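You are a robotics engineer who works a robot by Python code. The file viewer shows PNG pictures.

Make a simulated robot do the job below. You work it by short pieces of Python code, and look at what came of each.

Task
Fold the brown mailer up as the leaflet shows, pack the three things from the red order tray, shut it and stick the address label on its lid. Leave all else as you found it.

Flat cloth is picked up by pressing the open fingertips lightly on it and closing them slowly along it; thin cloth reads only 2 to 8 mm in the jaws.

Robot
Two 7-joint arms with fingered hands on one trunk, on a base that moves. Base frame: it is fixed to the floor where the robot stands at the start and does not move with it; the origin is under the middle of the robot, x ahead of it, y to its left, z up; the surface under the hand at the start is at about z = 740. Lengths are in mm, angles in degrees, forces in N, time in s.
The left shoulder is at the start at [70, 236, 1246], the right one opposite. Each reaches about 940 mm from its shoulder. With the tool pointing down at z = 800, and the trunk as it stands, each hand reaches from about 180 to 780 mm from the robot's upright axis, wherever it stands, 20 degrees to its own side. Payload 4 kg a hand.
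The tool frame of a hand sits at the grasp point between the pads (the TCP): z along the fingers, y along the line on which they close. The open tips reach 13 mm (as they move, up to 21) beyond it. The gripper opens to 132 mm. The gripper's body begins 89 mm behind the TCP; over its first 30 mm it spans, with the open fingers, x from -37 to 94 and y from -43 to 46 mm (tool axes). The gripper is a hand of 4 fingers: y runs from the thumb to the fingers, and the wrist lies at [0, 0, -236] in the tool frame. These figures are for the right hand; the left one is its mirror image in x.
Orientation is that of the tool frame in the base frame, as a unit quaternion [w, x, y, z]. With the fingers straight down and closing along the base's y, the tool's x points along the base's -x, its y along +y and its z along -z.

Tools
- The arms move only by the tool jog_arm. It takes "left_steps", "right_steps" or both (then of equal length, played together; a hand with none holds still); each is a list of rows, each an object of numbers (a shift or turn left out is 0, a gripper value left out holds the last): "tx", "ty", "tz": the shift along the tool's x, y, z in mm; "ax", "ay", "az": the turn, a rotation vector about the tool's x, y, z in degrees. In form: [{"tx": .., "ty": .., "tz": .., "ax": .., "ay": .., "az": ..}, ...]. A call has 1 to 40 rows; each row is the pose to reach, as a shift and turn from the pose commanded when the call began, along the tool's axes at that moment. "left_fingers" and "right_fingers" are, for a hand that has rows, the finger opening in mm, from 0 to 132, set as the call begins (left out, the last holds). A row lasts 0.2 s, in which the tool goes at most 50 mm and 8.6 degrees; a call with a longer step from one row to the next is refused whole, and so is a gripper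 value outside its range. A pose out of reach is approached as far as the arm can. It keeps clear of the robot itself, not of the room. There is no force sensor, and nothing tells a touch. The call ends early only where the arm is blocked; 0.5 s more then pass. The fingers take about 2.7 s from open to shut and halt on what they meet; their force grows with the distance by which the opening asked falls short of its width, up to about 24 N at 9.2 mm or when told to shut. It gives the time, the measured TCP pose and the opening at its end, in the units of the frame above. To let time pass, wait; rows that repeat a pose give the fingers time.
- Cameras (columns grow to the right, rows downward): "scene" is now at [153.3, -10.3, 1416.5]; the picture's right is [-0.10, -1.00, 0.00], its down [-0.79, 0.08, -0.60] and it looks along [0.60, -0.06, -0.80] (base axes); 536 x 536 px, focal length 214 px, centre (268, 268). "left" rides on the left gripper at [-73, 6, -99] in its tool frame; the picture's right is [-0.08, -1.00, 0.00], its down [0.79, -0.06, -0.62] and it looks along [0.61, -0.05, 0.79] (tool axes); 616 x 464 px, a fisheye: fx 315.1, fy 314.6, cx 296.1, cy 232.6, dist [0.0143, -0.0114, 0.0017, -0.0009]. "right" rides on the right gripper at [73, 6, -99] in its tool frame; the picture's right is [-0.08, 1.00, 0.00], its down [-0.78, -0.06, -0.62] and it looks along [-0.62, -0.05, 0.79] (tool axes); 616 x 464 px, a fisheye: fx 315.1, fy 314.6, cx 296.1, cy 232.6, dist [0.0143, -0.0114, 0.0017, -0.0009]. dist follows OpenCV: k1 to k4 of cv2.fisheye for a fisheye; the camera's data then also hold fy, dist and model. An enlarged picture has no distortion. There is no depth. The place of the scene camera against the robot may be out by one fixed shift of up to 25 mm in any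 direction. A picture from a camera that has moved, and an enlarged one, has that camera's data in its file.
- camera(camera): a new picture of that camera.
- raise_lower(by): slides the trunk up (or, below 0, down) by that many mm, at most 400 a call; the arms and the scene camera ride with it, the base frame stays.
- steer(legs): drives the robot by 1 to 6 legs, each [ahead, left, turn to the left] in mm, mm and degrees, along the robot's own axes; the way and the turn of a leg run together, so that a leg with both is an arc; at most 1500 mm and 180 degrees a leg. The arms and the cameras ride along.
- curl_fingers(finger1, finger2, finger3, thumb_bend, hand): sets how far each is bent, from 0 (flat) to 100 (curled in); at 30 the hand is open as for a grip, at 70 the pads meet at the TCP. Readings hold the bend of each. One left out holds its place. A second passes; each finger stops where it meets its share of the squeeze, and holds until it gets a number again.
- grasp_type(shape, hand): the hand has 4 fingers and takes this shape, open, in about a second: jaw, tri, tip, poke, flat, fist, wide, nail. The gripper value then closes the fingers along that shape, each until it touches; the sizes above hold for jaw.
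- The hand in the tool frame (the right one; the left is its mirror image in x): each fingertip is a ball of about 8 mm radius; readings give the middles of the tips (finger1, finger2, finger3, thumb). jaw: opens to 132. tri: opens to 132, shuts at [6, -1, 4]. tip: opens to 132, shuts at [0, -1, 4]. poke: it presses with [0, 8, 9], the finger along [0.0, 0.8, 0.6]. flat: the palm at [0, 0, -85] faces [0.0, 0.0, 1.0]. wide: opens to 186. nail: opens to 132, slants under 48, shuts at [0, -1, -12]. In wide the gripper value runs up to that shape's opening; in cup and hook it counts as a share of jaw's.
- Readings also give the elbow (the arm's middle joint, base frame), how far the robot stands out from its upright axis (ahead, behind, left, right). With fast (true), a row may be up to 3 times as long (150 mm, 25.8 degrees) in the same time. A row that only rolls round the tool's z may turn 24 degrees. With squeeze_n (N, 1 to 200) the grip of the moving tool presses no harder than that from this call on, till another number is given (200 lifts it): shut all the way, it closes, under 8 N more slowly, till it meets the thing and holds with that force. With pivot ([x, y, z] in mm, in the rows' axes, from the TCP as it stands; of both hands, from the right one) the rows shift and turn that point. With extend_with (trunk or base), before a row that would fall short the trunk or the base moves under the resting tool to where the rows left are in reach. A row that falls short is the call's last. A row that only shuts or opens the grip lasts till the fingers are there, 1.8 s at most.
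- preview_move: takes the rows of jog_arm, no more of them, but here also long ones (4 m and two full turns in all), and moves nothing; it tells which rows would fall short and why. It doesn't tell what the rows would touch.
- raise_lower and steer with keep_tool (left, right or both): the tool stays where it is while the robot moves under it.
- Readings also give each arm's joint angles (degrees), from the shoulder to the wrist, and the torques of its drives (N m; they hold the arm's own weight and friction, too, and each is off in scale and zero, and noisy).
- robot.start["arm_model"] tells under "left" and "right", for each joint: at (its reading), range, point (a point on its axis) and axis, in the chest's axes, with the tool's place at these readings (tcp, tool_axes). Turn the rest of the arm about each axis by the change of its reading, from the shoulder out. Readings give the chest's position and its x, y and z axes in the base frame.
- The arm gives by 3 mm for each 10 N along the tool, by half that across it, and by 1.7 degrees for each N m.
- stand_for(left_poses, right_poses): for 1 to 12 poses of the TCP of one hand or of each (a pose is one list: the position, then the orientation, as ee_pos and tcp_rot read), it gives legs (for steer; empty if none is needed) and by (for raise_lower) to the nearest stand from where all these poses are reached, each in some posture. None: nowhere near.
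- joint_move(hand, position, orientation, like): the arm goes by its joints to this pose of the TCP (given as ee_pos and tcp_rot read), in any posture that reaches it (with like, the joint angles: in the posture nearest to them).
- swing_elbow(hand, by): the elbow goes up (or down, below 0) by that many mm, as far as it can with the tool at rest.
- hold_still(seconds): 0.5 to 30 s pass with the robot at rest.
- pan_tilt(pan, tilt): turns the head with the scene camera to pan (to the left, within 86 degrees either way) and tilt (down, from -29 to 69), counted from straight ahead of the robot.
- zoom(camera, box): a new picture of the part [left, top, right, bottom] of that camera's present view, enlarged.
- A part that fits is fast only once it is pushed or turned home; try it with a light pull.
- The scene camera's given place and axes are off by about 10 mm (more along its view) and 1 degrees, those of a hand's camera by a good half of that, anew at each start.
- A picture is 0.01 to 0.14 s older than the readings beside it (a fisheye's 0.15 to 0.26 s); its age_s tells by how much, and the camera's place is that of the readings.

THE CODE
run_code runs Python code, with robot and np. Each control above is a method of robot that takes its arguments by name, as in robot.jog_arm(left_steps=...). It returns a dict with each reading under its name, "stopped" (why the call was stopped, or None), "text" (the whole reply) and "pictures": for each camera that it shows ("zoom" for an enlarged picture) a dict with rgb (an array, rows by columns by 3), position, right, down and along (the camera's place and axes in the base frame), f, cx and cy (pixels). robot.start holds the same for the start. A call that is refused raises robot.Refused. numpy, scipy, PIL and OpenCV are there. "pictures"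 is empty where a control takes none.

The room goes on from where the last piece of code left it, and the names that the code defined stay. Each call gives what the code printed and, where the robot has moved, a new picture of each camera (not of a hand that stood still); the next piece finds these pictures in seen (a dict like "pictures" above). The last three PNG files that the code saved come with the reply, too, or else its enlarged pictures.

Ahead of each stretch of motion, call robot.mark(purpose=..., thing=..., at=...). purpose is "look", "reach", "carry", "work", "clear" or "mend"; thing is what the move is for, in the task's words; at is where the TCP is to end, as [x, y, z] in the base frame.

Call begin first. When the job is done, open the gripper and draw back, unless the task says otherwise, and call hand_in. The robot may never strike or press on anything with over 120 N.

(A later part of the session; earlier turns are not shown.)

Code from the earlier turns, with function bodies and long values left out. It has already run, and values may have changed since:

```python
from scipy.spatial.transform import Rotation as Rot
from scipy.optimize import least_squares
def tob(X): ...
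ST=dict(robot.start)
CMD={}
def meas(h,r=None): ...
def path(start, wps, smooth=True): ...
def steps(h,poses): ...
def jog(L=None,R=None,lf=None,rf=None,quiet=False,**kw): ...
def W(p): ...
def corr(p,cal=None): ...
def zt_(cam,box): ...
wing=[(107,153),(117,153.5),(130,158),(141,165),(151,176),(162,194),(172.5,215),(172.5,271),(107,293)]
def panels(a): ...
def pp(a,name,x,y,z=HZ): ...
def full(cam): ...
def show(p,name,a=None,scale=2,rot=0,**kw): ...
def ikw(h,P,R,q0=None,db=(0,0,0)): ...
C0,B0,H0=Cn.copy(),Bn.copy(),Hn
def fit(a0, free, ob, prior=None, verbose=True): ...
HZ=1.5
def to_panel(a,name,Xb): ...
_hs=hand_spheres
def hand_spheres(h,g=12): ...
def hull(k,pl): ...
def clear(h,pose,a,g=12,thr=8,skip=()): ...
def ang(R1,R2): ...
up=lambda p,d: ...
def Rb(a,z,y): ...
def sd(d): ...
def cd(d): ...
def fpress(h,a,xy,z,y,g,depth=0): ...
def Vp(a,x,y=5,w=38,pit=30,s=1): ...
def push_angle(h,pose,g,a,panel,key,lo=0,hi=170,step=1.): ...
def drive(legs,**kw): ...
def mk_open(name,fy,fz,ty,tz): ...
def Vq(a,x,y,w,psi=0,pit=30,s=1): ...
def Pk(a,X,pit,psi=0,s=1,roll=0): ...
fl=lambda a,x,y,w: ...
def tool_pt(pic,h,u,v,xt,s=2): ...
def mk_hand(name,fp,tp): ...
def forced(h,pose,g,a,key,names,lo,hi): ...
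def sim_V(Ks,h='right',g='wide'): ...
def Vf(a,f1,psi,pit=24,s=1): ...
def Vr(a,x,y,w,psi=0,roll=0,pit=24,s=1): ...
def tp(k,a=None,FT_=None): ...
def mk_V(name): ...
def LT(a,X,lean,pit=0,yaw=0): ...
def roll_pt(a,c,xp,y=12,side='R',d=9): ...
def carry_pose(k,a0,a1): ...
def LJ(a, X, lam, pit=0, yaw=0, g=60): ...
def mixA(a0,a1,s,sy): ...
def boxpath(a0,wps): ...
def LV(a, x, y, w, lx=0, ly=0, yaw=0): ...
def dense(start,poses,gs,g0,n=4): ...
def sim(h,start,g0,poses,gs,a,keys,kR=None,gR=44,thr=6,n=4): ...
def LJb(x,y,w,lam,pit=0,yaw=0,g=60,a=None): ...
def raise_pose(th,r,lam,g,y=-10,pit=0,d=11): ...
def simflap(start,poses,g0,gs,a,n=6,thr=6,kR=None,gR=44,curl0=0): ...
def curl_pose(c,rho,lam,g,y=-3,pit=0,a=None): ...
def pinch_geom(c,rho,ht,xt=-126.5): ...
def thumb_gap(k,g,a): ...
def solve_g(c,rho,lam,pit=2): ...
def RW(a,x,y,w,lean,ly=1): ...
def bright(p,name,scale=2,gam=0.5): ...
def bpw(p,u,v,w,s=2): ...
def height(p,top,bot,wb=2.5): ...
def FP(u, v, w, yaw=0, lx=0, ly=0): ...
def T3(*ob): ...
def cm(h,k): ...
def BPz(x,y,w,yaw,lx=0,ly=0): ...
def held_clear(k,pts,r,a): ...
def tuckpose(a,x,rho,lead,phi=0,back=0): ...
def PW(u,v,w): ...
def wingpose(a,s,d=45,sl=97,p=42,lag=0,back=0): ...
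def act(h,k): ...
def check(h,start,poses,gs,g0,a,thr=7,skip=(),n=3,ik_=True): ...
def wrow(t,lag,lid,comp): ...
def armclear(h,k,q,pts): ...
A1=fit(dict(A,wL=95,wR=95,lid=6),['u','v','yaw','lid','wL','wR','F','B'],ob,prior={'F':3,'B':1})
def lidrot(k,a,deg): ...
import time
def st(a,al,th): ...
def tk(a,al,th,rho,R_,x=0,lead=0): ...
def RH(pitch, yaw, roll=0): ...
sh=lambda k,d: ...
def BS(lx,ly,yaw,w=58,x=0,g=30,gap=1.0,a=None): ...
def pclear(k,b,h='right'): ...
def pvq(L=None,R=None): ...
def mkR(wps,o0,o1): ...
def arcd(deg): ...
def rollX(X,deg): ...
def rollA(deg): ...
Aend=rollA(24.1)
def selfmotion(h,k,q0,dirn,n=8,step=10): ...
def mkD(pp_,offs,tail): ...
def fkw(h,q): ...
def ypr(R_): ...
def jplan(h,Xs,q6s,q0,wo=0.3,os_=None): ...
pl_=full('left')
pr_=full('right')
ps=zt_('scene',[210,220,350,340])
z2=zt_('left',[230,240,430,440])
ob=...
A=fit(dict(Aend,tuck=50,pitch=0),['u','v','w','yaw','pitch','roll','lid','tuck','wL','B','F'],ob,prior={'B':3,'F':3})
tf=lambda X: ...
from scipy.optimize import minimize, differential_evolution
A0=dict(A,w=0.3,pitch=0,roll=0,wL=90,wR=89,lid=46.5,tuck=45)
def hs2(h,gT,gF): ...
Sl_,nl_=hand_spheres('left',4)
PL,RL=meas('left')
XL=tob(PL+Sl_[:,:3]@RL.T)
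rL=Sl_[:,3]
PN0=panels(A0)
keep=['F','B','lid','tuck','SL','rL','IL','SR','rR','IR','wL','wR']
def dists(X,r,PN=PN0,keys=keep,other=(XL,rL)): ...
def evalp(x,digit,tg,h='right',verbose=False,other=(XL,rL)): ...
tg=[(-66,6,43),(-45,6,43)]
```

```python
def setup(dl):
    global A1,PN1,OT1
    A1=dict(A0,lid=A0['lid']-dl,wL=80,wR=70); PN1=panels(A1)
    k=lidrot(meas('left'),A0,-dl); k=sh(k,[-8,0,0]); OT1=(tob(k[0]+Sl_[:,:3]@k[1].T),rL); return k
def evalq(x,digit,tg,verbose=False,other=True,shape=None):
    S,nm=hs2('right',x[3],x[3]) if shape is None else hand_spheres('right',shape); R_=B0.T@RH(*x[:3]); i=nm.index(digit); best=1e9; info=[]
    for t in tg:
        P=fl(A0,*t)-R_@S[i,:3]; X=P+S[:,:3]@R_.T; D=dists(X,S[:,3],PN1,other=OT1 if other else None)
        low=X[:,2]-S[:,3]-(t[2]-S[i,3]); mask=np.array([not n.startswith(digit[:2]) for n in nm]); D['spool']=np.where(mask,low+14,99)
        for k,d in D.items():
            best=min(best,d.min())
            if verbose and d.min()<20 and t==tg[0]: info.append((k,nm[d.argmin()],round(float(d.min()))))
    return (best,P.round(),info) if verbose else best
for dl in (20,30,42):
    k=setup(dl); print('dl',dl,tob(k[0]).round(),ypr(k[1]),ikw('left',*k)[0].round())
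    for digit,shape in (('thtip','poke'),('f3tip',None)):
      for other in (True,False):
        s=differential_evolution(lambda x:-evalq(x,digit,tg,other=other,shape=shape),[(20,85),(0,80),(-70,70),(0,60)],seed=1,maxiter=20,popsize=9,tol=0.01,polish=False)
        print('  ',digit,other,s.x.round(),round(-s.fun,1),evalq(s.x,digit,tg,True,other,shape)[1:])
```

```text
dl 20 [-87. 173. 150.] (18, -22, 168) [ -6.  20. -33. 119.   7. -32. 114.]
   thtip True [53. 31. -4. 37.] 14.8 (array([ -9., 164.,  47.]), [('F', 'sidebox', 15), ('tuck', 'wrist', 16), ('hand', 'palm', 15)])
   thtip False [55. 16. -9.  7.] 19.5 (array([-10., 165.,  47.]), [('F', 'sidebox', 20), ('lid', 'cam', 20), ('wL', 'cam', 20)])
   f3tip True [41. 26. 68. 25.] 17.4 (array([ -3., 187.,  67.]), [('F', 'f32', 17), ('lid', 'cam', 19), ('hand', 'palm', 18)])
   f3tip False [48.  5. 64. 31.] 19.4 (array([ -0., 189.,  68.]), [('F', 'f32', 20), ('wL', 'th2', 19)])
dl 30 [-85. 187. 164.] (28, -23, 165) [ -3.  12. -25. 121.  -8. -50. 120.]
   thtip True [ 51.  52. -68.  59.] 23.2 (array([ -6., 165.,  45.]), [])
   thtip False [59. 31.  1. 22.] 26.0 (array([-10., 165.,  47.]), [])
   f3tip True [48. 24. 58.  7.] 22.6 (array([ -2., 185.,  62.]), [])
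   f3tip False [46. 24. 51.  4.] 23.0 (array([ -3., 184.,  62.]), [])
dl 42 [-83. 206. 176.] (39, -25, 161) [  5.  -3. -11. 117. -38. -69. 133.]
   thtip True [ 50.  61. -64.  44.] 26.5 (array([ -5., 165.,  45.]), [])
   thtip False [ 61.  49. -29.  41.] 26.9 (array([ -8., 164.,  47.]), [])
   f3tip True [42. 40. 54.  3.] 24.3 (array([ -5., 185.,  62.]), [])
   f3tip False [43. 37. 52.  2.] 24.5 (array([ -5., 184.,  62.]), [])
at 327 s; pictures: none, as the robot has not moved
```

```python
def setup(dl):
    global A1,PN1,OT1
    A1=dict(A0,lid=A0['lid']-dl,wL=89,wR=86); PN1=panels(A1)
    k=lidrot(meas('left'),A0,-dl); k=sh(k,[-4,0,0]); OT1=(tob(k[0]+Sl_[:,:3]@k[1].T),rL); return k
tg=[(-63,1,42),(-40,1,42)]
print('alpha now',180-A0['B']-A0['lid'])
for dl in (10,13):
    k=setup(dl); print('dl',dl,tob(k[0]).round(), 'wing edge heights',[round(float(pp(A1,'wR',x,y)[2]),1) for x,y in wing[:6]])
    for digit,shape in (('thtip','poke'),('thtip',None),('f3tip',None),('f2tip',None)):
      for rb in ((-110,-30),(-30,30),(30,110)):
        s=differential_evolution(lambda x:-evalq(x,digit,tg,shape=shape),[(15,75),(-10,80),rb,(0,70)],seed=1,maxiter=20,popsize=9,tol=0.01,polish=False)
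        if -s.fun>6: print('  ',digit,shape,s.x.round(),round(-s.fun,1),evalq(s.x,digit,tg,True,True,shape)[1:])
```

```text
alpha now 49.2
dl 10 [-84. 161. 135.] wing edge heights [78.2, 73.5, 70.7, 71.1, 75.4, 85.3]
   thtip poke [45. 27. 13. 49.] 8.8 (array([ -5., 159.,  46.]), [('F', 'palm', 9), ('lid', 'cam', 9), ('tuck', 'wrist', 14), ('hand', 'palm', 9), ('spool', 'f3c1', 14)])
   thtip None [ 30.  42. -65.  38.] 10.2 (array([ -2., 178.,  66.]), [('F', 'palm', 11), ('lid', 'f31', 14), ('tuck', 'wrist', 12), ('wL', 'f1tip', 13), ('hand', 'cam', 11)])
   thtip None [ 44.   8. -29.  50.] 10.9 (array([ 24., 176.,  57.]), [('F', 'palm', 11), ('lid', 'cam', 13), ('tuck', 'cam', 11), ('hand', 'palm', 12)])
   f3tip None [30. 31. 76. 60.] 12.2 (array([ -2., 184.,  81.]), [('F', 'f32', 12), ('lid', 'cam', 13), ('tuck', 'wrist', 13), ('wL', 'thtip', 12), ('spool', 'f2tip', 19)])
   f2tip None [ 35.  28. 108.  52.] 8.3 (array([ -2., 180.,  72.]), [('F', 'f32', 8), ('lid', 'th1', 9), ('tuck', 'wrist', 11), ('IL', 'f3tip', 20), ('hand', 'sidebox', 11), ('spool', 'f1tip', 8)])
dl 13 [-84. 164. 140.] wing edge heights [78.2, 74.0, 71.9, 73.0, 78.1, 88.9]
   thtip poke [ 49.  32. -96.  32.] 8.0 (array([ -2., 159.,  44.]), [('F', 'th2', 8), ('tuck', 'wrist', 8), ('IL', 'f1c1', 19), ('wL', 'f1c2', 8), ('hand', 'cam', 11)])
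   thtip poke [47. 28. 17. 21.] 11.0 (array([ -5., 159.,  46.]), [('F', 'palm', 11), ('lid', 'cam', 11), ('tuck', 'wrist', 18), ('hand', 'palm', 11), ('spool', 'f3c1', 14)])
   thtip poke [49. 25. 30. 39.] 8.5 (array([ -6., 160.,  46.]), [('F', 'palm', 9), ('lid', 'cam', 9), ('tuck', 'wrist', 15), ('hand', 'palm', 12), ('spool', 'f3c1', 13)])
   thtip None [ 35.  41. -43.  31.] 9.5 (array([  5., 179.,  58.]), [('F', 'palm', 10), ('tuck', 'wrist', 13), ('hand', 'cam', 11)])
   thtip None [ 46.   9. -28.  52.] 14.2 (array([ 25., 177.,  56.]), [('F', 'palm', 14), ('lid', 'cam', 14), ('tuck', 'wrist', 14), ('hand', 'palm', 15)])
   f3tip None [36. 26. 24.  9.] 10.4 (array([-11., 172.,  66.]), [('F', 'sidebox', 11), ('lid', 'cam', 11), ('tuck', 'cam', 12), ('SL', 'th1', 18), ('rL', 'th1', 14), ('IL', 'th1', 12), ('wL', 'th1', 12), ('hand', 'palm', 10)])
   f3tip None [32. 33. 80. 57.] 14.9 (array([ -0., 185.,  79.]), [('F', 'f32', 15), ('lid', 'cam', 15), ('tuck', 'wrist', 15), ('wL', 'thtip', 15), ('spool', 'f2tip', 18)])
   f2tip None [ 34.  35. 102.  59.] 10.4 (array([ -8., 180.,  75.]), [('F', 'f32', 10), ('lid', 'th1', 10), ('tuck', 'wrist', 11), ('wL', 'thtip', 18), ('spool', 'f1tip', 10)])
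at 327 s; pictures: none, as the robot has not moved
```

```python
kLup=setup(13); gR=50
SR_,nR_=hand_spheres('right',gR); iT=nR_.index('thtip'); print(SR_[iT])
def pose_of(x): 
    R_=B0.T@RH(*x[3:6]); return x[:3],R_
def clr(x,PN=None,OT=None):
    P,R_=pose_of(x); X=P+SR_[:,:3]@R_.T; D=dists(X,SR_[:,3],PN or PN1,other=OT or OT1); D.pop('table'); return np.array([d.min() for d in D.values()]),list(D),[nR_[d.argmin()] for d in D.values()]
def tipx(t,o): R_=B0.T@RH(*o); return np.r_[fl(A0,*t)-R_@SR_[iT,:3],o]
x0=np.r_[tob(meas('right')[0]),ypr(meas('right')[1])].astype(float); xg=tipx((-63,1,54),(45,10,-28)); print(x0,xg.round())
def cost(z,K=4):
    Xs=np.vstack([x0,z.reshape(K,6),xg]); c=0
    for a_,b_ in zip(Xs[:-1],Xs[1:]):
        for s in (0.33,0.67,1.0): c+=(np.maximum(0,22-clr(a_+(b_-a_)*s)[0])**3).sum()/100
    d=np.diff(Xs,axis=0)*[1,1,1,2.5,2.5,2]; return c+(d**2).sum()/150
z0=np.array([x0+(xg-x0)*s for s in (.2,.4,.6,.8)]); z0[:,3]-=[6,10,10,5]
t0=time.time(); s=minimize(cost,z0.ravel(),method='L-BFGS-B',options=dict(maxiter=25,eps=0.05)); print(time.time()-t0,s.fun)
XS=np.vstack([x0,s.x.reshape(4,6),xg])
for a_,b_ in zip(XS[:-1],XS[1:]):
    for u_ in (0.5,1):
        x=a_+(b_-a_)*u_; c,k_,n_=clr(x); print(x.round(),[(k_[i],n_[i],round(float(c[i]))) for i in np.argsort(c)[:3]])
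```

```text
[  0.         -34.31666667   3.65833333   9.        ]
[ 64.48487631  84.49994401 131.5         42.          21.
  13.        ] [  1. 179.  68.  45.  10. -28.]
6.9320008754730225 207.37570312914227
[ 58.  92. 126.  38.  19.   8.] [('tuck', 'cam', 20), ('F', 'f3tip', 23), ('wR', 'f11', 28)]
[ 51. 100. 120.  33.  17.   4.] [('tuck', 'cam', 21), ('F', 'f30', 25), ('wR', 'f11', 33)]
[ 45. 109. 114.  30.  15.   0.] [('tuck', 'cam', 20), ('F', 'f31', 25), ('wR', 'f12', 37)]
[ 38. 117. 108.  26.  12.  -3.] [('tuck', 'cam', 21), ('F', 'f31', 23), ('IR', 'f32', 43)]
[ 32. 128. 105.  24.   9.  -5.] [('tuck', 'cam', 20), ('F', 'f32', 22), ('lid', 'f1tip', 46)]
[ 26. 138. 101.  21.   6.  -7.] [('F', 'f32', 21), ('tuck', 'cam', 21), ('lid', 'f1tip', 40)]
[ 21. 148.  89.  23.   5.  -9.] [('F', 'f32', 16), ('tuck', 'cam', 16), ('lid', 'f1tip', 37)]
[ 17. 159.  77.  26.   3. -11.] [('F', 'th2', 12), ('tuck', 'cam', 19), ('lid', 'f1tip', 34)]
[  9. 169.  73.  35.   6. -19.] [('tuck', 'cam', 10), ('F', 'sidebox', 14), ('hand', 'palm', 22)]
[  1. 179.  68.  45.  10. -28.] [('tuck', 'cam', 5), ('lid', 'f11', 11), ('hand', 'palm', 12)]
at 327 s; pictures: none, as the robot has not moved
```

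```python
def build(z):
    return np.vstack([x0,z[:18].reshape(3,6),tipx((-63,1,54),z[18:21]),tipx((-63,1,39),z[21:24]),tipx((-38,1,39),z[21:24])])
def cost(z):
    Xs=build(z); c=0
    for a_,b_ in zip(Xs[:-1],Xs[1:]):
        for s in (0.33,0.67,1.0): c+=(np.maximum(0,22-clr(a_+(b_-a_)*s)[0])**3).sum()/100
    d=np.diff(Xs,axis=0)*[1,1,1,2.5,2.5,2]; return c+(d**2).sum()/150
z0=np.r_[XS[1],(XS[2]+XS[3])/2,(XS[3]+XS[4])/2,[36,6,-20],[42,8,-24]]
s=minimize(cost,z0,method='L-BFGS-B',options=dict(maxiter=40,eps=0.05)); XS2=build(s.x)
for a_,b_ in zip(XS2[:-1],XS2[1:]):
    for u_ in (0.5,1):
        x=a_+(b_-a_)*u_; c,k_,n_=clr(x); print(x.round(),[(k_[i],n_[i],round(float(c[i]))) for i in np.argsort(c)[:3]])
def kx(x): return cm('right',(W(x[:3]),RH(*x[3:6])))
Rin=path(CMD['right'],[(*kx(x),2) for x in XS2[1:5]])
print(steps('right',Rin)); print(pvq(None,Rin+[kx(x) for x in XS2[5:]]))
q=ST['right_joint angles']
for k in Rin: o=selfmotion('right',k,q,-1,1); q=o[0][0]; print('   ',o[0])
```

```text
[ 58.  92. 126.  37.  18.   8.] [('tuck', 'cam', 21), ('F', 'f3tip', 23), ('wR', 'f11', 29)]
[ 51. 100. 120.  32.  15.   4.] [('tuck', 'cam', 24), ('F', 'f30', 24), ('wR', 'f11', 34)]
[ 42. 113. 112.  28.  12.  -1.] [('tuck', 'cam', 22), ('F', 'f31', 24), ('wR', 'f12', 41)]
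[ 33. 125. 105.  24.  10.  -5.] [('F', 'f32', 22), ('tuck', 'cam', 23), ('IR', 'f32', 48)]
[ 27. 138.  98.  22.   7.  -8.] [('tuck', 'cam', 19), ('F', 'f32', 20), ('lid', 'f1tip', 41)]
[ 21. 152.  92.  20.   3. -10.] [('F', 'th2', 17), ('tuck', 'cam', 19), ('lid', 'f1tip', 34)]
[ 13. 161.  78.  29.   3. -14.] [('tuck', 'cam', 13), ('F', 'th2', 14), ('hand', 'palm', 29)]
[  5. 171.  65.  37.   3. -17.] [('F', 'palm', 11), ('tuck', 'cam', 14), ('hand', 'palm', 15)]
[  3. 175.  59.  42.   5. -24.] [('F', 'sidebox', 10), ('hand', 'palm', 14), ('tuck', 'cam', 15)]
[  1. 179.  54.  46.   7. -31.] [('hand', 'palm', 11), ('F', 'palm', 12), ('tuck', 'wrist', 17)]
[ 13. 178.  54.  46.   7. -31.] [('F', 'palm', 12), ('tuck', 'wrist', 17), ('lid', 'f11', 17)]
[ 26. 176.  54.  46.   7. -31.] [('F', 'palm', 12), ('tuck', 'wrist', 17), ('lid', 'f11', 17)]
(np.float64(19.8), np.float64(9.2))
every row is in reach
    ([-2, 41, -55, 135, 40, -58, 110], [413, -263, 227])
    ([-2, 37, -59, 131, 51, -50, 99], [392, -266, 213])
    ([-1, 32, -61, 126, 56, -43, 92], [369, -267, 200])
    ([0, 29, -63, 121, 59, -37, 88], [350, -264, 191])
    ([1, 25, -63, 116, 62, -34, 84], [326, -258, 182])
    ([2, 21, -63, 110, 64, -32, 82], [302, -253, 174])
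    ([5, 19, -61, 111, 62, -43, 77], [290, -238, 173])
    ([8, 16, -59, 108, 60, -55, 73], [275, -219, 173])
at 327 s; pictures: scene
```

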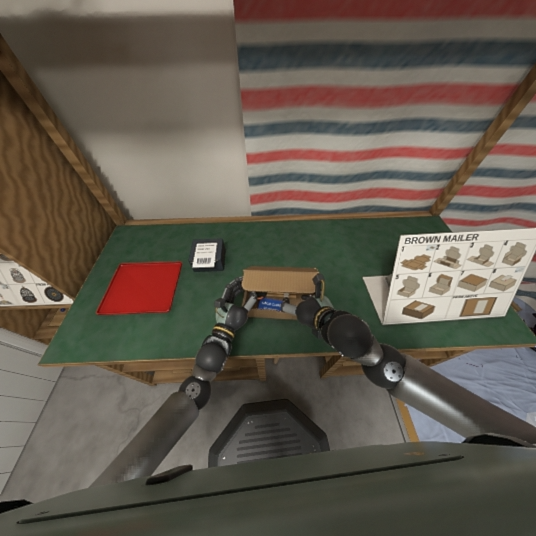

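```python
kL0=CMD['left']
Lup=[sh(lidrot(kL0,A0,-d),[-4*d/12,0,0]) for d in (3,8,12)]
Rfirst=[CMD['right']]+path(CMD['right'],[(*kx(XS2[1]),3),(*kx(XS2[2]),2)])
print(steps('left',Lup),steps('right',Rfirst))
for i,k in enumerate(Rfirst): print(clear('right',act('right',k),dict(A0,lid=A0['lid']-[2,7,11,12,12,12][i]),50,12))
robot.mark(purpose='mend',thing='wire spool, slid under the left wing',at=Rfirst[-1][0].round().tolist())
r=jog(Lup,Rfirst,rf=50)
A1=dict(A0,lid=A0['lid']-12)
pl_=full('left'); pr_=full('right'); show(pl_,'b.png',A1,2); show(pr_,'c.png',A1,2); ps=zt_('scene',[210,220,350,340]); show(ps,'a.png',A1,2)
```

```text
(np.float64(9.7), np.float64(5.0)) (np.float64(19.0), np.float64(5.7))
{'tuck': ('f12', 2)}
{}
{}
{}
{}
{}
left tcp [-84.2 164.4 136.7] err [-4.2  2.2 -0.5] rot err [0.3 0.4 0.1] open 0.1 q [-10, 20, -36, 115, 13, -17, 109] 
    tips [[-88.1, 173.6, 158.0], [-84.9, 167.7, 135.8], [-82.8, 161.5, 114.4], [-71.2, 166.1, 137.6]] bend [72.0, 73.0, 74.0, 70.0]
right tcp [ 32.4 123.2 105.5] err [-2.  -0.7  1.9] rot err [ 0.4 -0.2  0.2] open 48.7 q [-8, 24, -53, 122, 52, -34, 83] 
    tips [[60.0, 142.6, 127.6], [63.5, 135.3, 106.7], [66.7, 127.9, 85.9], [-1.3, 119.7, 100.9]] bend [55.0, 55.0, 55.0, 55.0]
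at 329 s; pictures: scene, right, left, b.png, c.png, a.png
```

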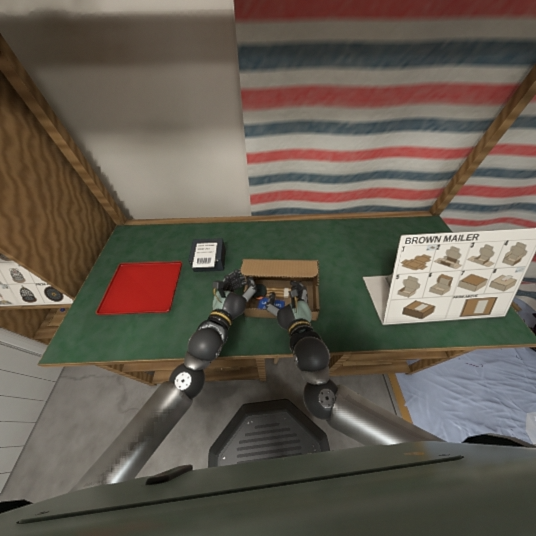

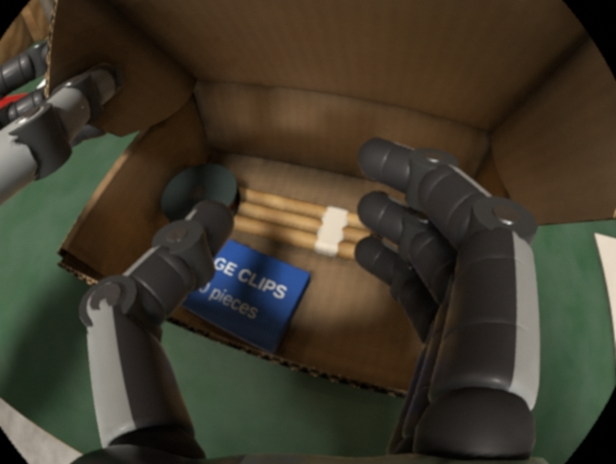

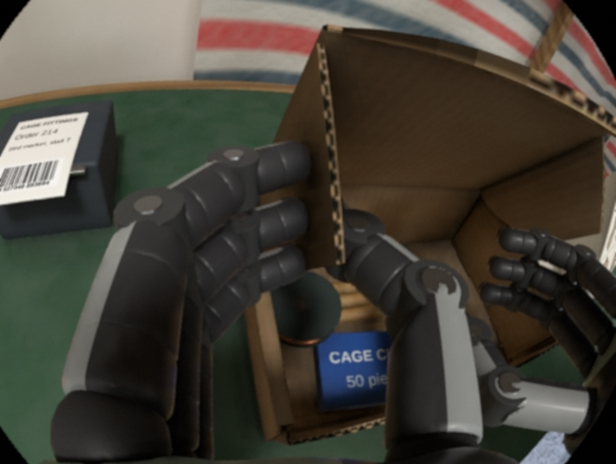

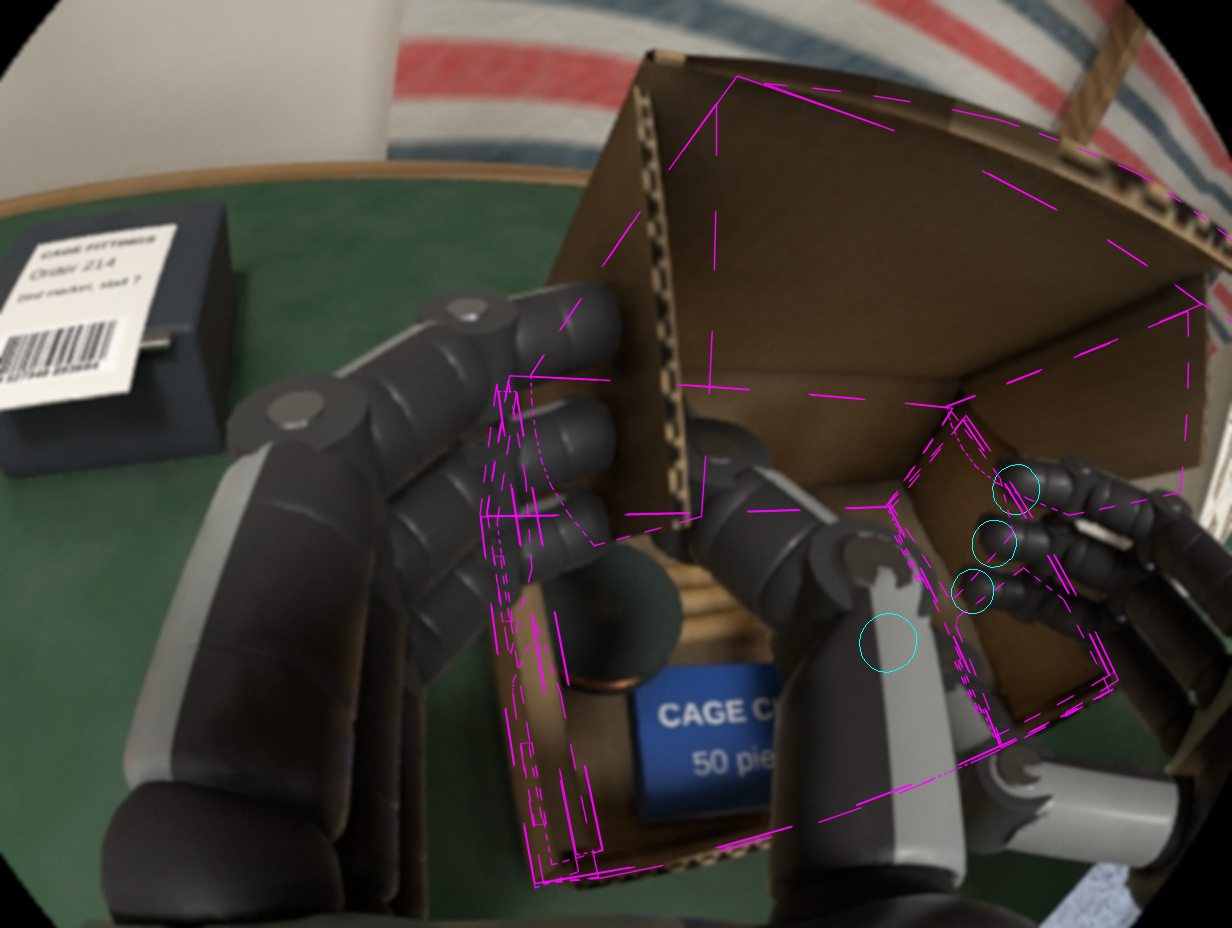

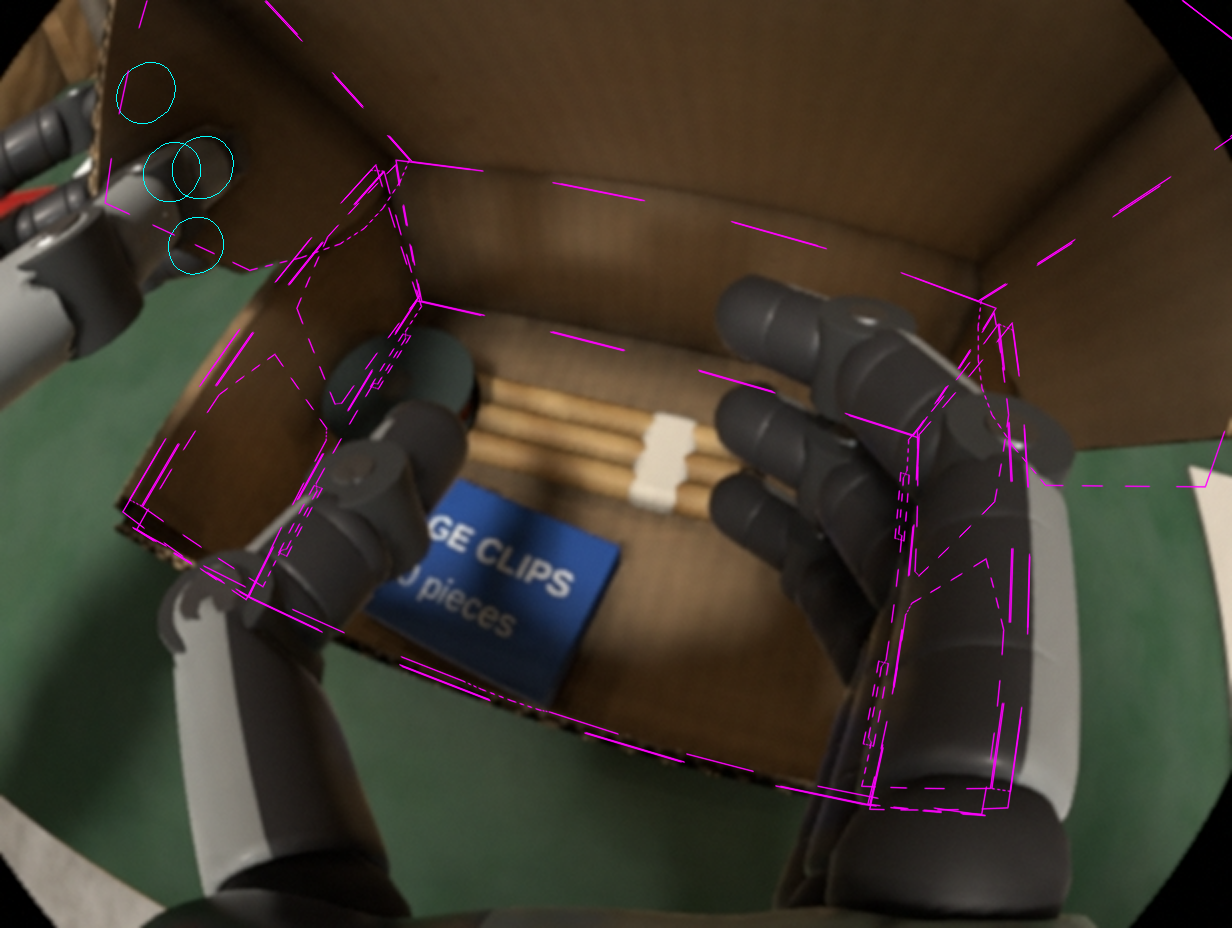

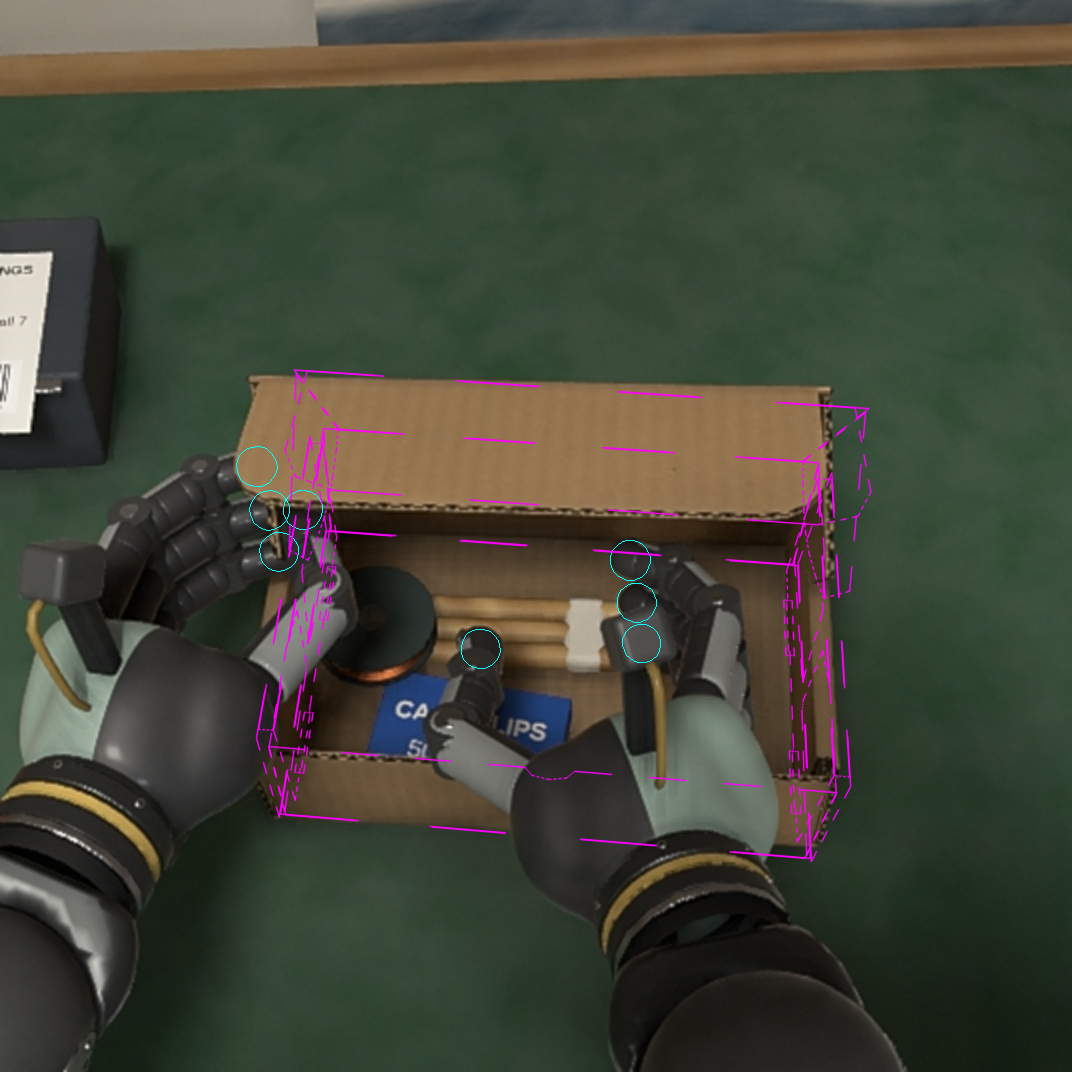

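```python
ob=[(ps,2,'lid',-107,300,251,379),(ps,2,'lid',107,300,830,390),(ps,2,'tuck',-82,370,272,500),(ps,2,'tuck',82,370,785,516),(ps,2,'F',114.5,-150.5,828,779),(ps,2,'floor',117,-76,815,846),(ps,2,'floor',-117,-76,278,815),(ps,2,'F',0,-140,535,775),
(pl_,2,'lid',-107,300,650,53),(pl_,2,'wL',-172.5,271,683,527),(pl_,2,'B',110,151,960,379),(pl_,2,'floor',110,76,908,480),(pl_,2,'wR',172.5,271,1199,464),(pl_,2,'lid',107,300,1208,277),(pl_,2,'F',-114.5,-150.5,575,885),
(pr_,2,'B',-110,151,392,163),(pr_,2,'B',110,151,980,265),(pr_,2,'floor',-110,76,428,308),(pr_,2,'F',-114.5,-150.5,120,527),(pr_,2,'wL',-172.5,271,95,196),(pr_,2,'wL',-172.5,215,245,272)]
A=fit(dict(A1,roll=-4,w=8),['u','v','w','yaw','pitch','roll','lid','tuck','wL','wR','B','F'],ob,prior={'B':3,'F':3})
for c in [(-117,-76),(-117,76),(117,-76),(117,76)]: print(c,pp(A,'floor',*c,0).round(1))
zs=zt_('scene',[245,280,295,325]); bright(zs,'a.png',2,0.5); zr=zt_('right',[130,140,330,370]); bright(zr,'c.png',2,0.5); zl=zt_('left',[250,250,400,450]); bright(zl,'b.png',2,0.45)
```

```text
{'u': 34.6, 'v': 155.0, 'w': 9.0, 'yaw': -7.6, 'pitch': 0.7, 'roll': -4.4, 'lid': 36.2, 'tuck': 46.8, 'wL': 96.7, 'wR': 89.0, 'B': 83.1, 'F': 87.3} res [1.5, 1.4, 3.2, 5.7, 0.7, 0.3, 1.0, 0.5, 1.5, 0.3, 2.2, 8.2, 2.9, 5.2, 1.0, 1.8, 4.2, 2.3, 0.1, 3.3, 1.1]
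(-117, -76) [-91.1  95.2  -0.9]
(-117, 76) [-71.  245.9   1. ]
(117, -76) [140.2  64.1  17. ]
(117, 76) [160.3 214.8  18.9]
at 329 s; pictures: a.png, c.png, b.png
```

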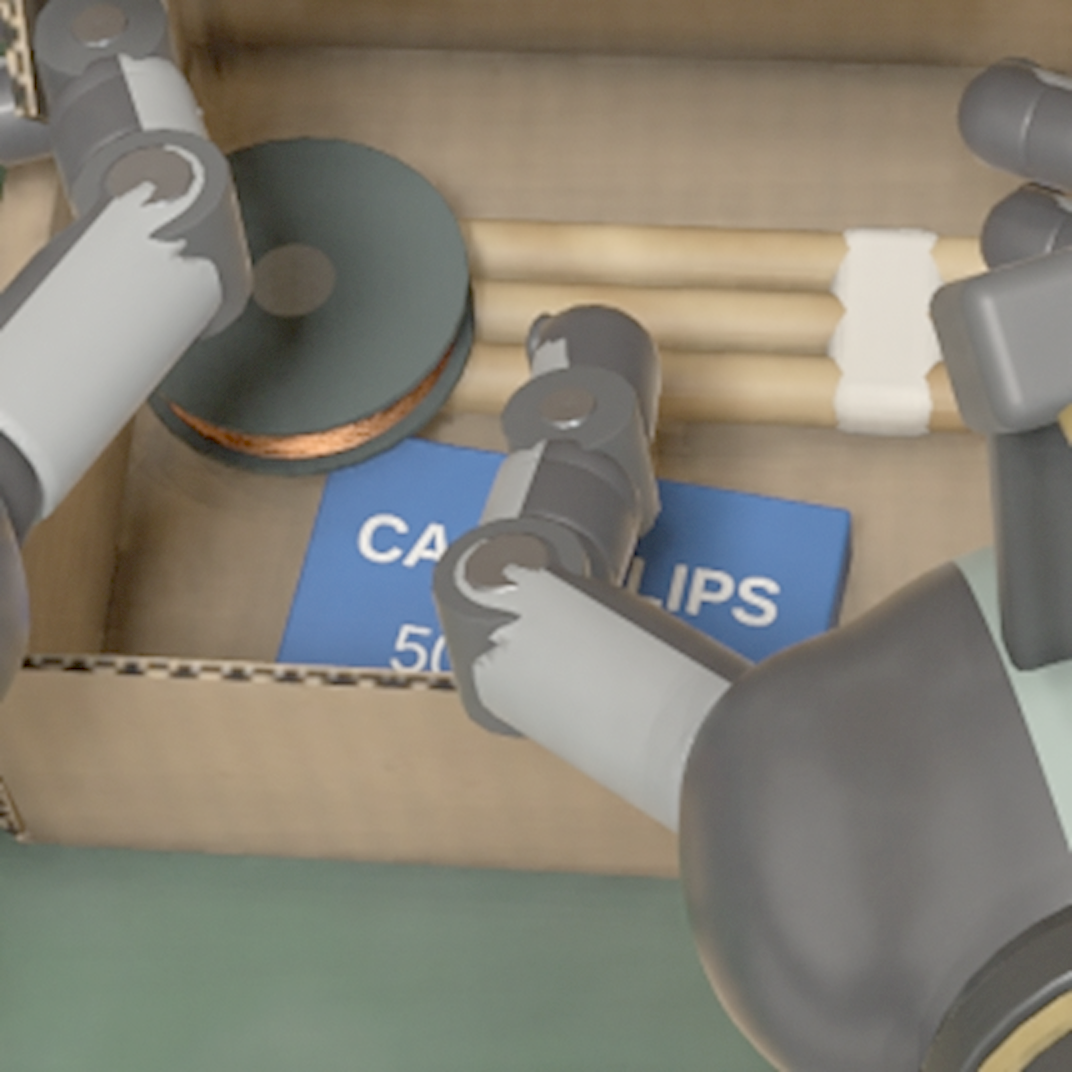

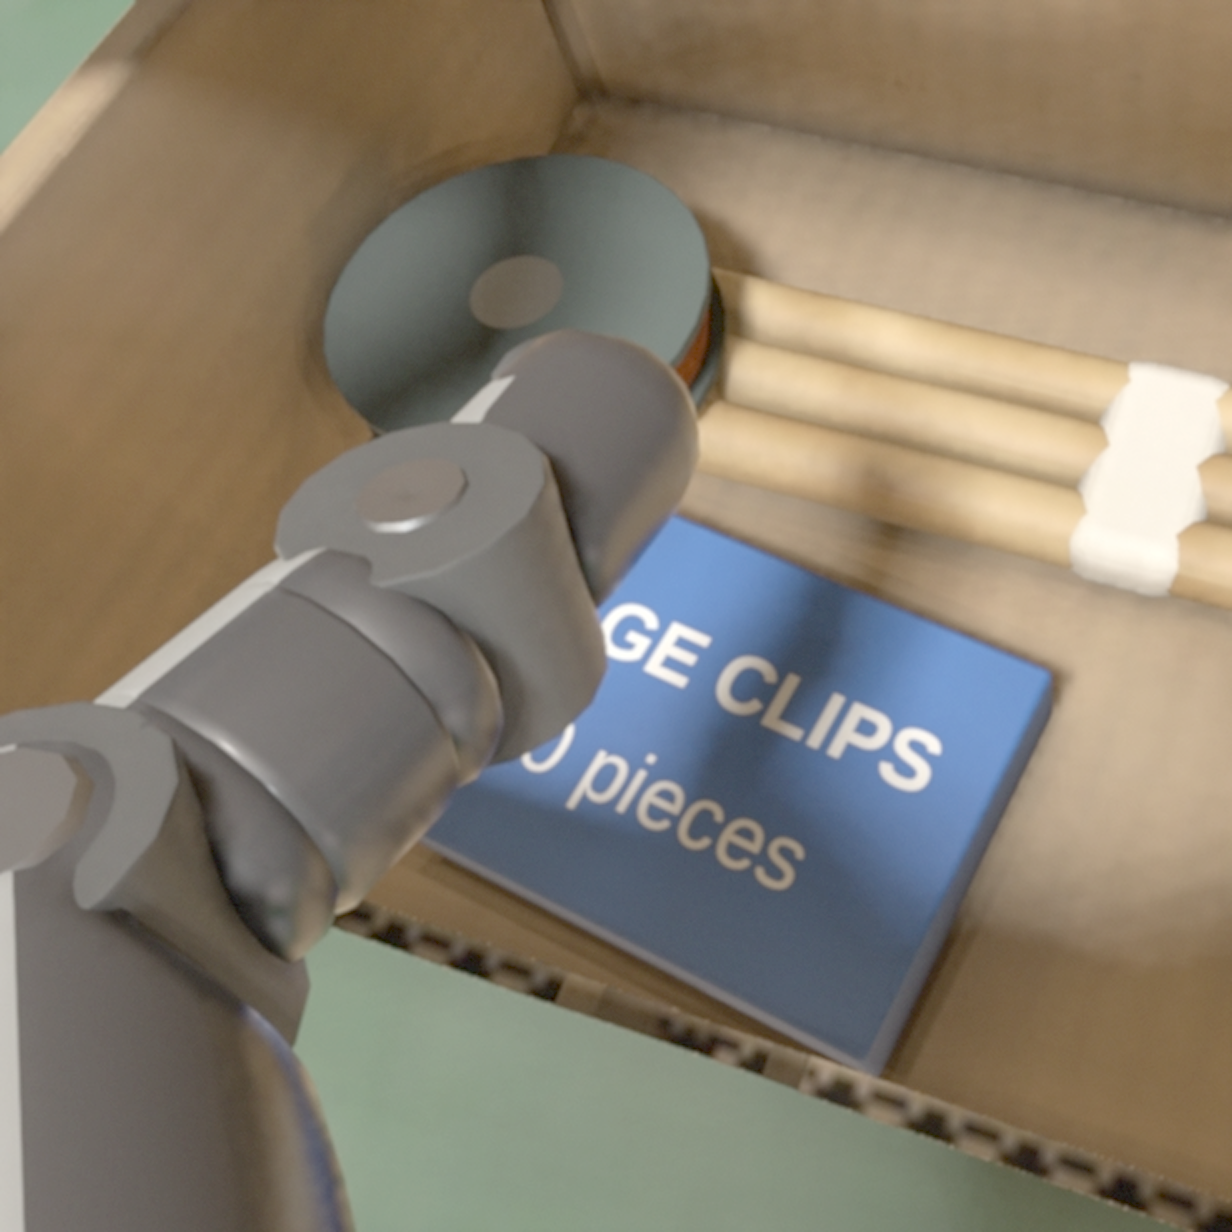

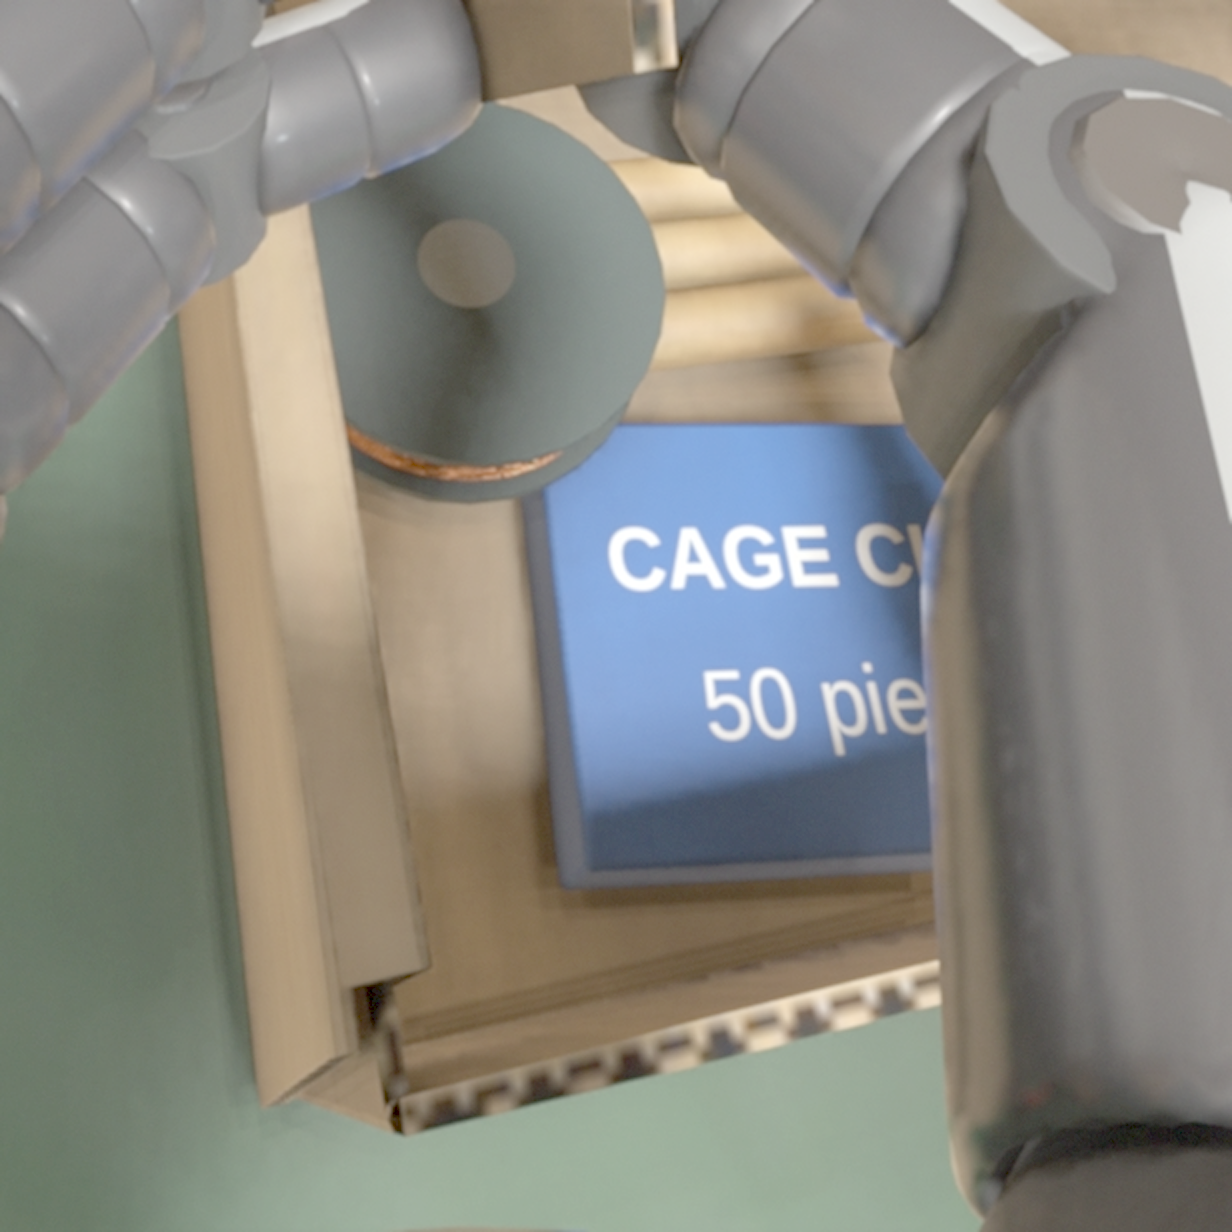

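```python
Xh,res=T3((zs,294,279),(zr,516,292),(zl,466,263)); print('hole',Xh,res,tf(Xh))
# fit the top flange as a circle to rim points from the three views
rim=[(zs,[(305,137),(400,166),(468,275),(440,360),(310,436),(200,405)]),(zr,[(570,155),(680,200),(710,290),(324,325),(380,225),(470,172),(360,410)]),(zl,[(500,103),(600,160),(664,290),(630,400),(490,467),(380,440)])]
def ff(x):
    n=np.array([x[3],x[4],1.]); n/=np.linalg.norm(n); out=list((x[:3]-Xh)*1.0)
    for p,pts in rim:
        o=tob(corr(p)['position'])
        for u,v in pts:
            d=bpw(p,u,v,0)-o; t=((x[:3]-o)@n)/(d@n); out.append(np.linalg.norm(o+t*d-x[:3])-x[5])
    return out
s=least_squares(ff,list(Xh)+[0,0,29]); print(s.x.round(2),np.round(s.fun,1)); SPc=s.x[:3]; SPn=np.array([s.x[3],s.x[4],1.]); print('centre box',tf(SPc))
Xs_,res=T3((zs,762,600),(zr,912,762)); print('S',tf(Xs_),res); Xc,res=T3((zs,850,511),(zr,1050,672)); print('blue BR',tf(Xc),res,Xc)
print('blue FR',tf(bpw(zr,868,1065,Xc[2])),'blue FL',tf(bpw(zl,590,868,Xc[2]-6)))
Xd,res=T3((zs,890,233),(zr,1178,368)); print('band',tf(Xd),res)
```

```text
hole [-46.1, 177.5, 34.3] [1.3, 0.5, 1.7] [-80.8  11.9  31.4]
[-4.5330e+01  1.7674e+02  3.4470e+01 -9.0000e-02  1.0000e-02  2.8150e+01] [ 0.8 -0.8  0.2 -1.1 -2.4 -0.9  0.3  1.8  0.2 -0.6  0.1  0.9  1.1  0.3
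 -0.7  0.   2.5  1.4  0.1 -0.9 -1.3 -1. ]
centre box [-79.9  11.3  31.6]
S [ -2.4 -35.3  15.7] [0.1, 0.1]
blue BR [ 10.4 -14.7   7.6] [0.1, 0.1] [42.3, 139.0, 17.2]
blue FR [  4.  -72.    8.8] blue FL [-74.8 -59.    8.7]
band [15.8 30.1 22.2] [1.0, 1.0]
at 329 s; pictures: none, as the robot has not moved
```

```python
A0=dict(A); PN1=panels(A); PL,RL=meas('left'); OT1=(tob(PL+Sl_[:,:3]@RL.T),rL)
def evalq(x,digit,tg,verbose=False,g=None):
    S,nm=hs2('right',x[3] if g is None else g,x[3] if g is None else g); R_=B0.T@RH(*x[:3]); i=nm.index(digit); best=1e9; info=[]
    for t in tg:
        P=fl(A0,*t)-R_@S[i,:3]; X=P+S[:,:3]@R_.T; D=dists(X,S[:,3],PN1,other=OT1); D.pop('table')
        low=X[:,2]-S[:,3]-(fl(A0,*t)[2]-S[i,3]); mask=np.array([not n.startswith(digit[:2]) for n in nm]); D['things']=np.where(mask,low+4,99)
        for k,d in D.items():
            best=min(best,d.min())
            if verbose and d.min()<16 and t==tg[0]: info.append((k,nm[d.argmin()],round(float(d.min()))))
    return (best,P.round(),info) if verbose else best
tgB=[(-3,-23,24),(-3,-11,24)]
for digit in ('thtip','f3tip'):
    for rb in ((-100,-50),(-50,0),(0,60)):
        s=differential_evolution(lambda x:-evalq(x,digit,tgB),[(15,80),(-20,70),rb,(0,130)],seed=1,maxiter=25,popsize=9,tol=0.01,polish=False)
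        print('  ',digit,s.x.round(),round(-s.fun,1),evalq(s.x,digit,tgB,True)[1:])
```

```text
thtip [  37.   43. -100.   95.] 6.8 (array([  0., 160.,  80.]), [('F', 'th2', 8), ('wR', 'sidebox', 8), ('hand', 'f10', 11)])
   thtip [ 56. -20. -27.  75.] 6.7 (array([ 73., 145.,  48.]), [('F', 'th2', 7), ('SR', 'f31', 13), ('rR', 'f32', 12), ('IR', 'f31', 7), ('things', 'f3tip', 16)])
   thtip [63. -3.  0. 51.] -6.6 (array([ 63., 141.,  36.]), [('F', 'f32', -4), ('tuck', 'wrist', 5), ('things', 'f3tip', -7)])
   f3tip [ 51.  24. -53.  25.] -9.5 (array([  2., 127.,  35.]), [('F', 'th1', -9), ('hand', 'cam', 8), ('things', 'thtip', -8)])
   f3tip [51. 14. -2.  2.] 9.5 (array([ 16., 156.,  51.]), [('F', 'th2', 9)])
   f3tip [50. 54.  0. 91.] 8.7 (array([-15., 110.,  51.]), [('F', 'f32', 10)])
at 329 s; pictures: none, as the robot has not moved
```

```python
tgS=[(-66,10,40),(-42,10,40)]
for digit,rb in (('thtip',(-60,0)),('f3tip',(-10,50))):
    for g in (4,24,50):
        s=differential_evolution(lambda x:-evalq(x,digit,tgS,g=g),[(15,70),(-20,50),rb],seed=1,maxiter=20,popsize=9,tol=0.01,polish=False)
        print('S',digit,g,s.x.round(),round(-s.fun,1),evalq(s.x,digit,tgS,True,g)[1:])
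for g in (4,24,50):
    s=differential_evolution(lambda x:-evalq(x,'f3tip',tgB,g=g),[(15,70),(-20,50),(-20,40)],seed=1,maxiter=20,popsize=9,tol=0.01,polish=False)
    print('B',g,s.x.round(),round(-s.fun,1),evalq(s.x,'f3tip',tgB,True,g)[1:])
```

```text
S thtip 4 [ 49.  16. -39.] 0.6 (array([ -1., 175.,  53.]), [('F', 'palm', 6), ('tuck', 'wrist', 3), ('wL', 'cam', 2), ('hand', 'cam', 1), ('things', 'f3tip', 1)])
S thtip 24 [ 39.  36. -39.] 7.5 (array([  1., 184.,  58.]), [('F', 'palm', 8), ('lid', 'f12', 16), ('tuck', 'wrist', 8), ('hand', 'cam', 8), ('things', 'f3tip', 10)])
S thtip 50 [ 43.  10. -33.] 8.7 (array([ 18., 186.,  62.]), [('F', 'palm', 9), ('B', 'f1tip', 14), ('lid', 'f11', 9), ('tuck', 'wrist', 9), ('hand', 'palm', 9)])
S f3tip 4 [39. 22. 49.] 6.2 (array([ -3., 184.,  67.]), [('F', 'palm', 6), ('lid', 'cam', 6), ('tuck', 'wrist', 15), ('wL', 'th2', 14), ('hand', 'palm', 7), ('things', 'f21', 16)])
S f3tip 24 [35. 31. 22.] 2.0 (array([-24., 176.,  72.]), [('F', 'sidebox', 2), ('lid', 'cam', 2), ('tuck', 'cam', 9), ('SL', 'th0', 9), ('rL', 'th0', 5), ('IL', 'th0', 3), ('wL', 'th1', 2), ('hand', 'th2', 3)])
S f3tip 50 [27. 34. 27.] 1.9 (array([-31., 170.,  80.]), [('F', 'sidebox', 2), ('tuck', 'cam', 16), ('SL', 'thtip', 4), ('rL', 'thtip', 2), ('IL', 'thtip', 3), ('wL', 'th0', 6), ('hand', 'th0', 2)])
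B 4 [ 53.  -2. -14.] 9.8 (array([ 14., 158.,  49.]), [('F', 'f32', 10), ('hand', 'palm', 14), ('things', 'thtip', 15)])
B 24 [53.  9. -4.] 8.8 (array([  5., 155.,  49.]), [('F', 'f32', 9)])
B 50 [47. 38. 21.] 7.2 (array([ -2., 147.,  59.]), [('F', 'f32', 7)])
at 329 s; pictures: none, as the robot has not moved
```

```python
Al=dict(A,roll=0,pitch=0,w=0.3,wL=88.5,lid=35.2,F=85.5)
d=pp(A,'floor',-117,0,0)-pp(Al,'floor',-117,0,0); Al['u']+=d[0]; Al['v']+=d[1]
def follow(k,a0,a1,nm):
    T=panels(a1)[nm][0]@np.linalg.inv(panels(a0)[nm][0]); return W(T[:3,:3]@tob(k[0])+T[:3,3]),B0@T[:3,:3]@B0.T@k[1]
kLflat=cm('left',follow(act('left',CMD['left']),A,Al,'wL')); print(tob(CMD['left'][0]).round(1),tob(kLflat[0]).round(1),np.degrees(Rot.from_matrix(kLflat[1]@CMD['left'][1].T).as_rotvec())@B0)
A0=Al; PN1=panels(Al); PL,RL=follow(meas('left'),A,Al,'wL'); OT1=(tob(PL+Sl_[:,:3]@RL.T),rL)
tgS=[(-66,8,39),(-44,8,39)]
for digit,rb in (('thtip',(-60,0)),('f3tip',(-10,60))):
    for g in (4,30,50):
        s=differential_evolution(lambda x:-evalq(x,digit,tgS,g=g),[(15,70),(-20,50),rb],seed=1,maxiter=20,popsize=9,tol=0.01,polish=False)
        print('S',digit,g,s.x.round(),round(-s.fun,1),evalq(s.x,digit,tgS,True,g)[1:])
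for g in (4,30,50):
    s=differential_evolution(lambda x:-evalq(x,'f3tip',tgB,g=g),[(15,70),(-20,50),(-20,40)],seed=1,maxiter=20,popsize=9,tol=0.01,polish=False)
    print('B',g,s.x.round(),round(-s.fun,1),evalq(s.x,'f3tip',tgB,True,g)[1:])
```

```text
[-80.  162.2 137.2] [-76.  165.  139.1] [-0.29810899  8.50279594 -7.17282058]
S thtip 4 [ 34.  42. -60.] 5.1 (array([ -5., 174.,  49.]), [('F', 'palm', 5), ('hand', 'cam', 5), ('things', 'f3tip', 9)])
S thtip 30 [ 36.  38. -40.] 10.5 (array([  3., 185.,  54.]), [('F', 'palm', 10), ('tuck', 'wrist', 10), ('hand', 'cam', 11), ('things', 'f3tip', 15)])
S thtip 50 [ 45.   9. -31.] 11.4 (array([ 20., 183.,  54.]), [('F', 'palm', 11), ('lid', 'f11', 12), ('tuck', 'wrist', 12), ('hand', 'palm', 11), ('things', 'f3tip', 14)])
S f3tip 4 [42. 22. 59.] 10.4 (array([  2., 183.,  58.]), [('F', 'palm', 10), ('lid', 'cam', 10), ('tuck', 'wrist', 11), ('hand', 'palm', 11), ('things', 'f21', 13)])
S f3tip 30 [33. 31. 60.] 8.2 (array([ -7., 184.,  68.]), [('F', 'palm', 8), ('lid', 'cam', 8), ('wL', 'thtip', 12), ('hand', 'th2', 8), ('things', 'f2tip', 14)])
S f3tip 50 [21. 45. 60.] 3.9 (array([-12., 178.,  78.]), [('F', 'palm', 4), ('lid', 'cam', 4), ('wL', 'thtip', 4), ('wR', 'wrist', 16), ('hand', 'th1', 7), ('things', 'f21', 14)])
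B 4 [52.  7. -4.] 11.6 (array([ 17., 158.,  42.]), [('F', 'th2', 12)])
B 30 [48. 31. 16.] 10.7 (array([  8., 152.,  47.]), [('F', 'th2', 11)])
B 50 [46. 39. 22.] 9.8 (array([  1., 147.,  51.]), [('F', 'f32', 10)])
at 329 s; pictures: none, as the robot has not moved
```

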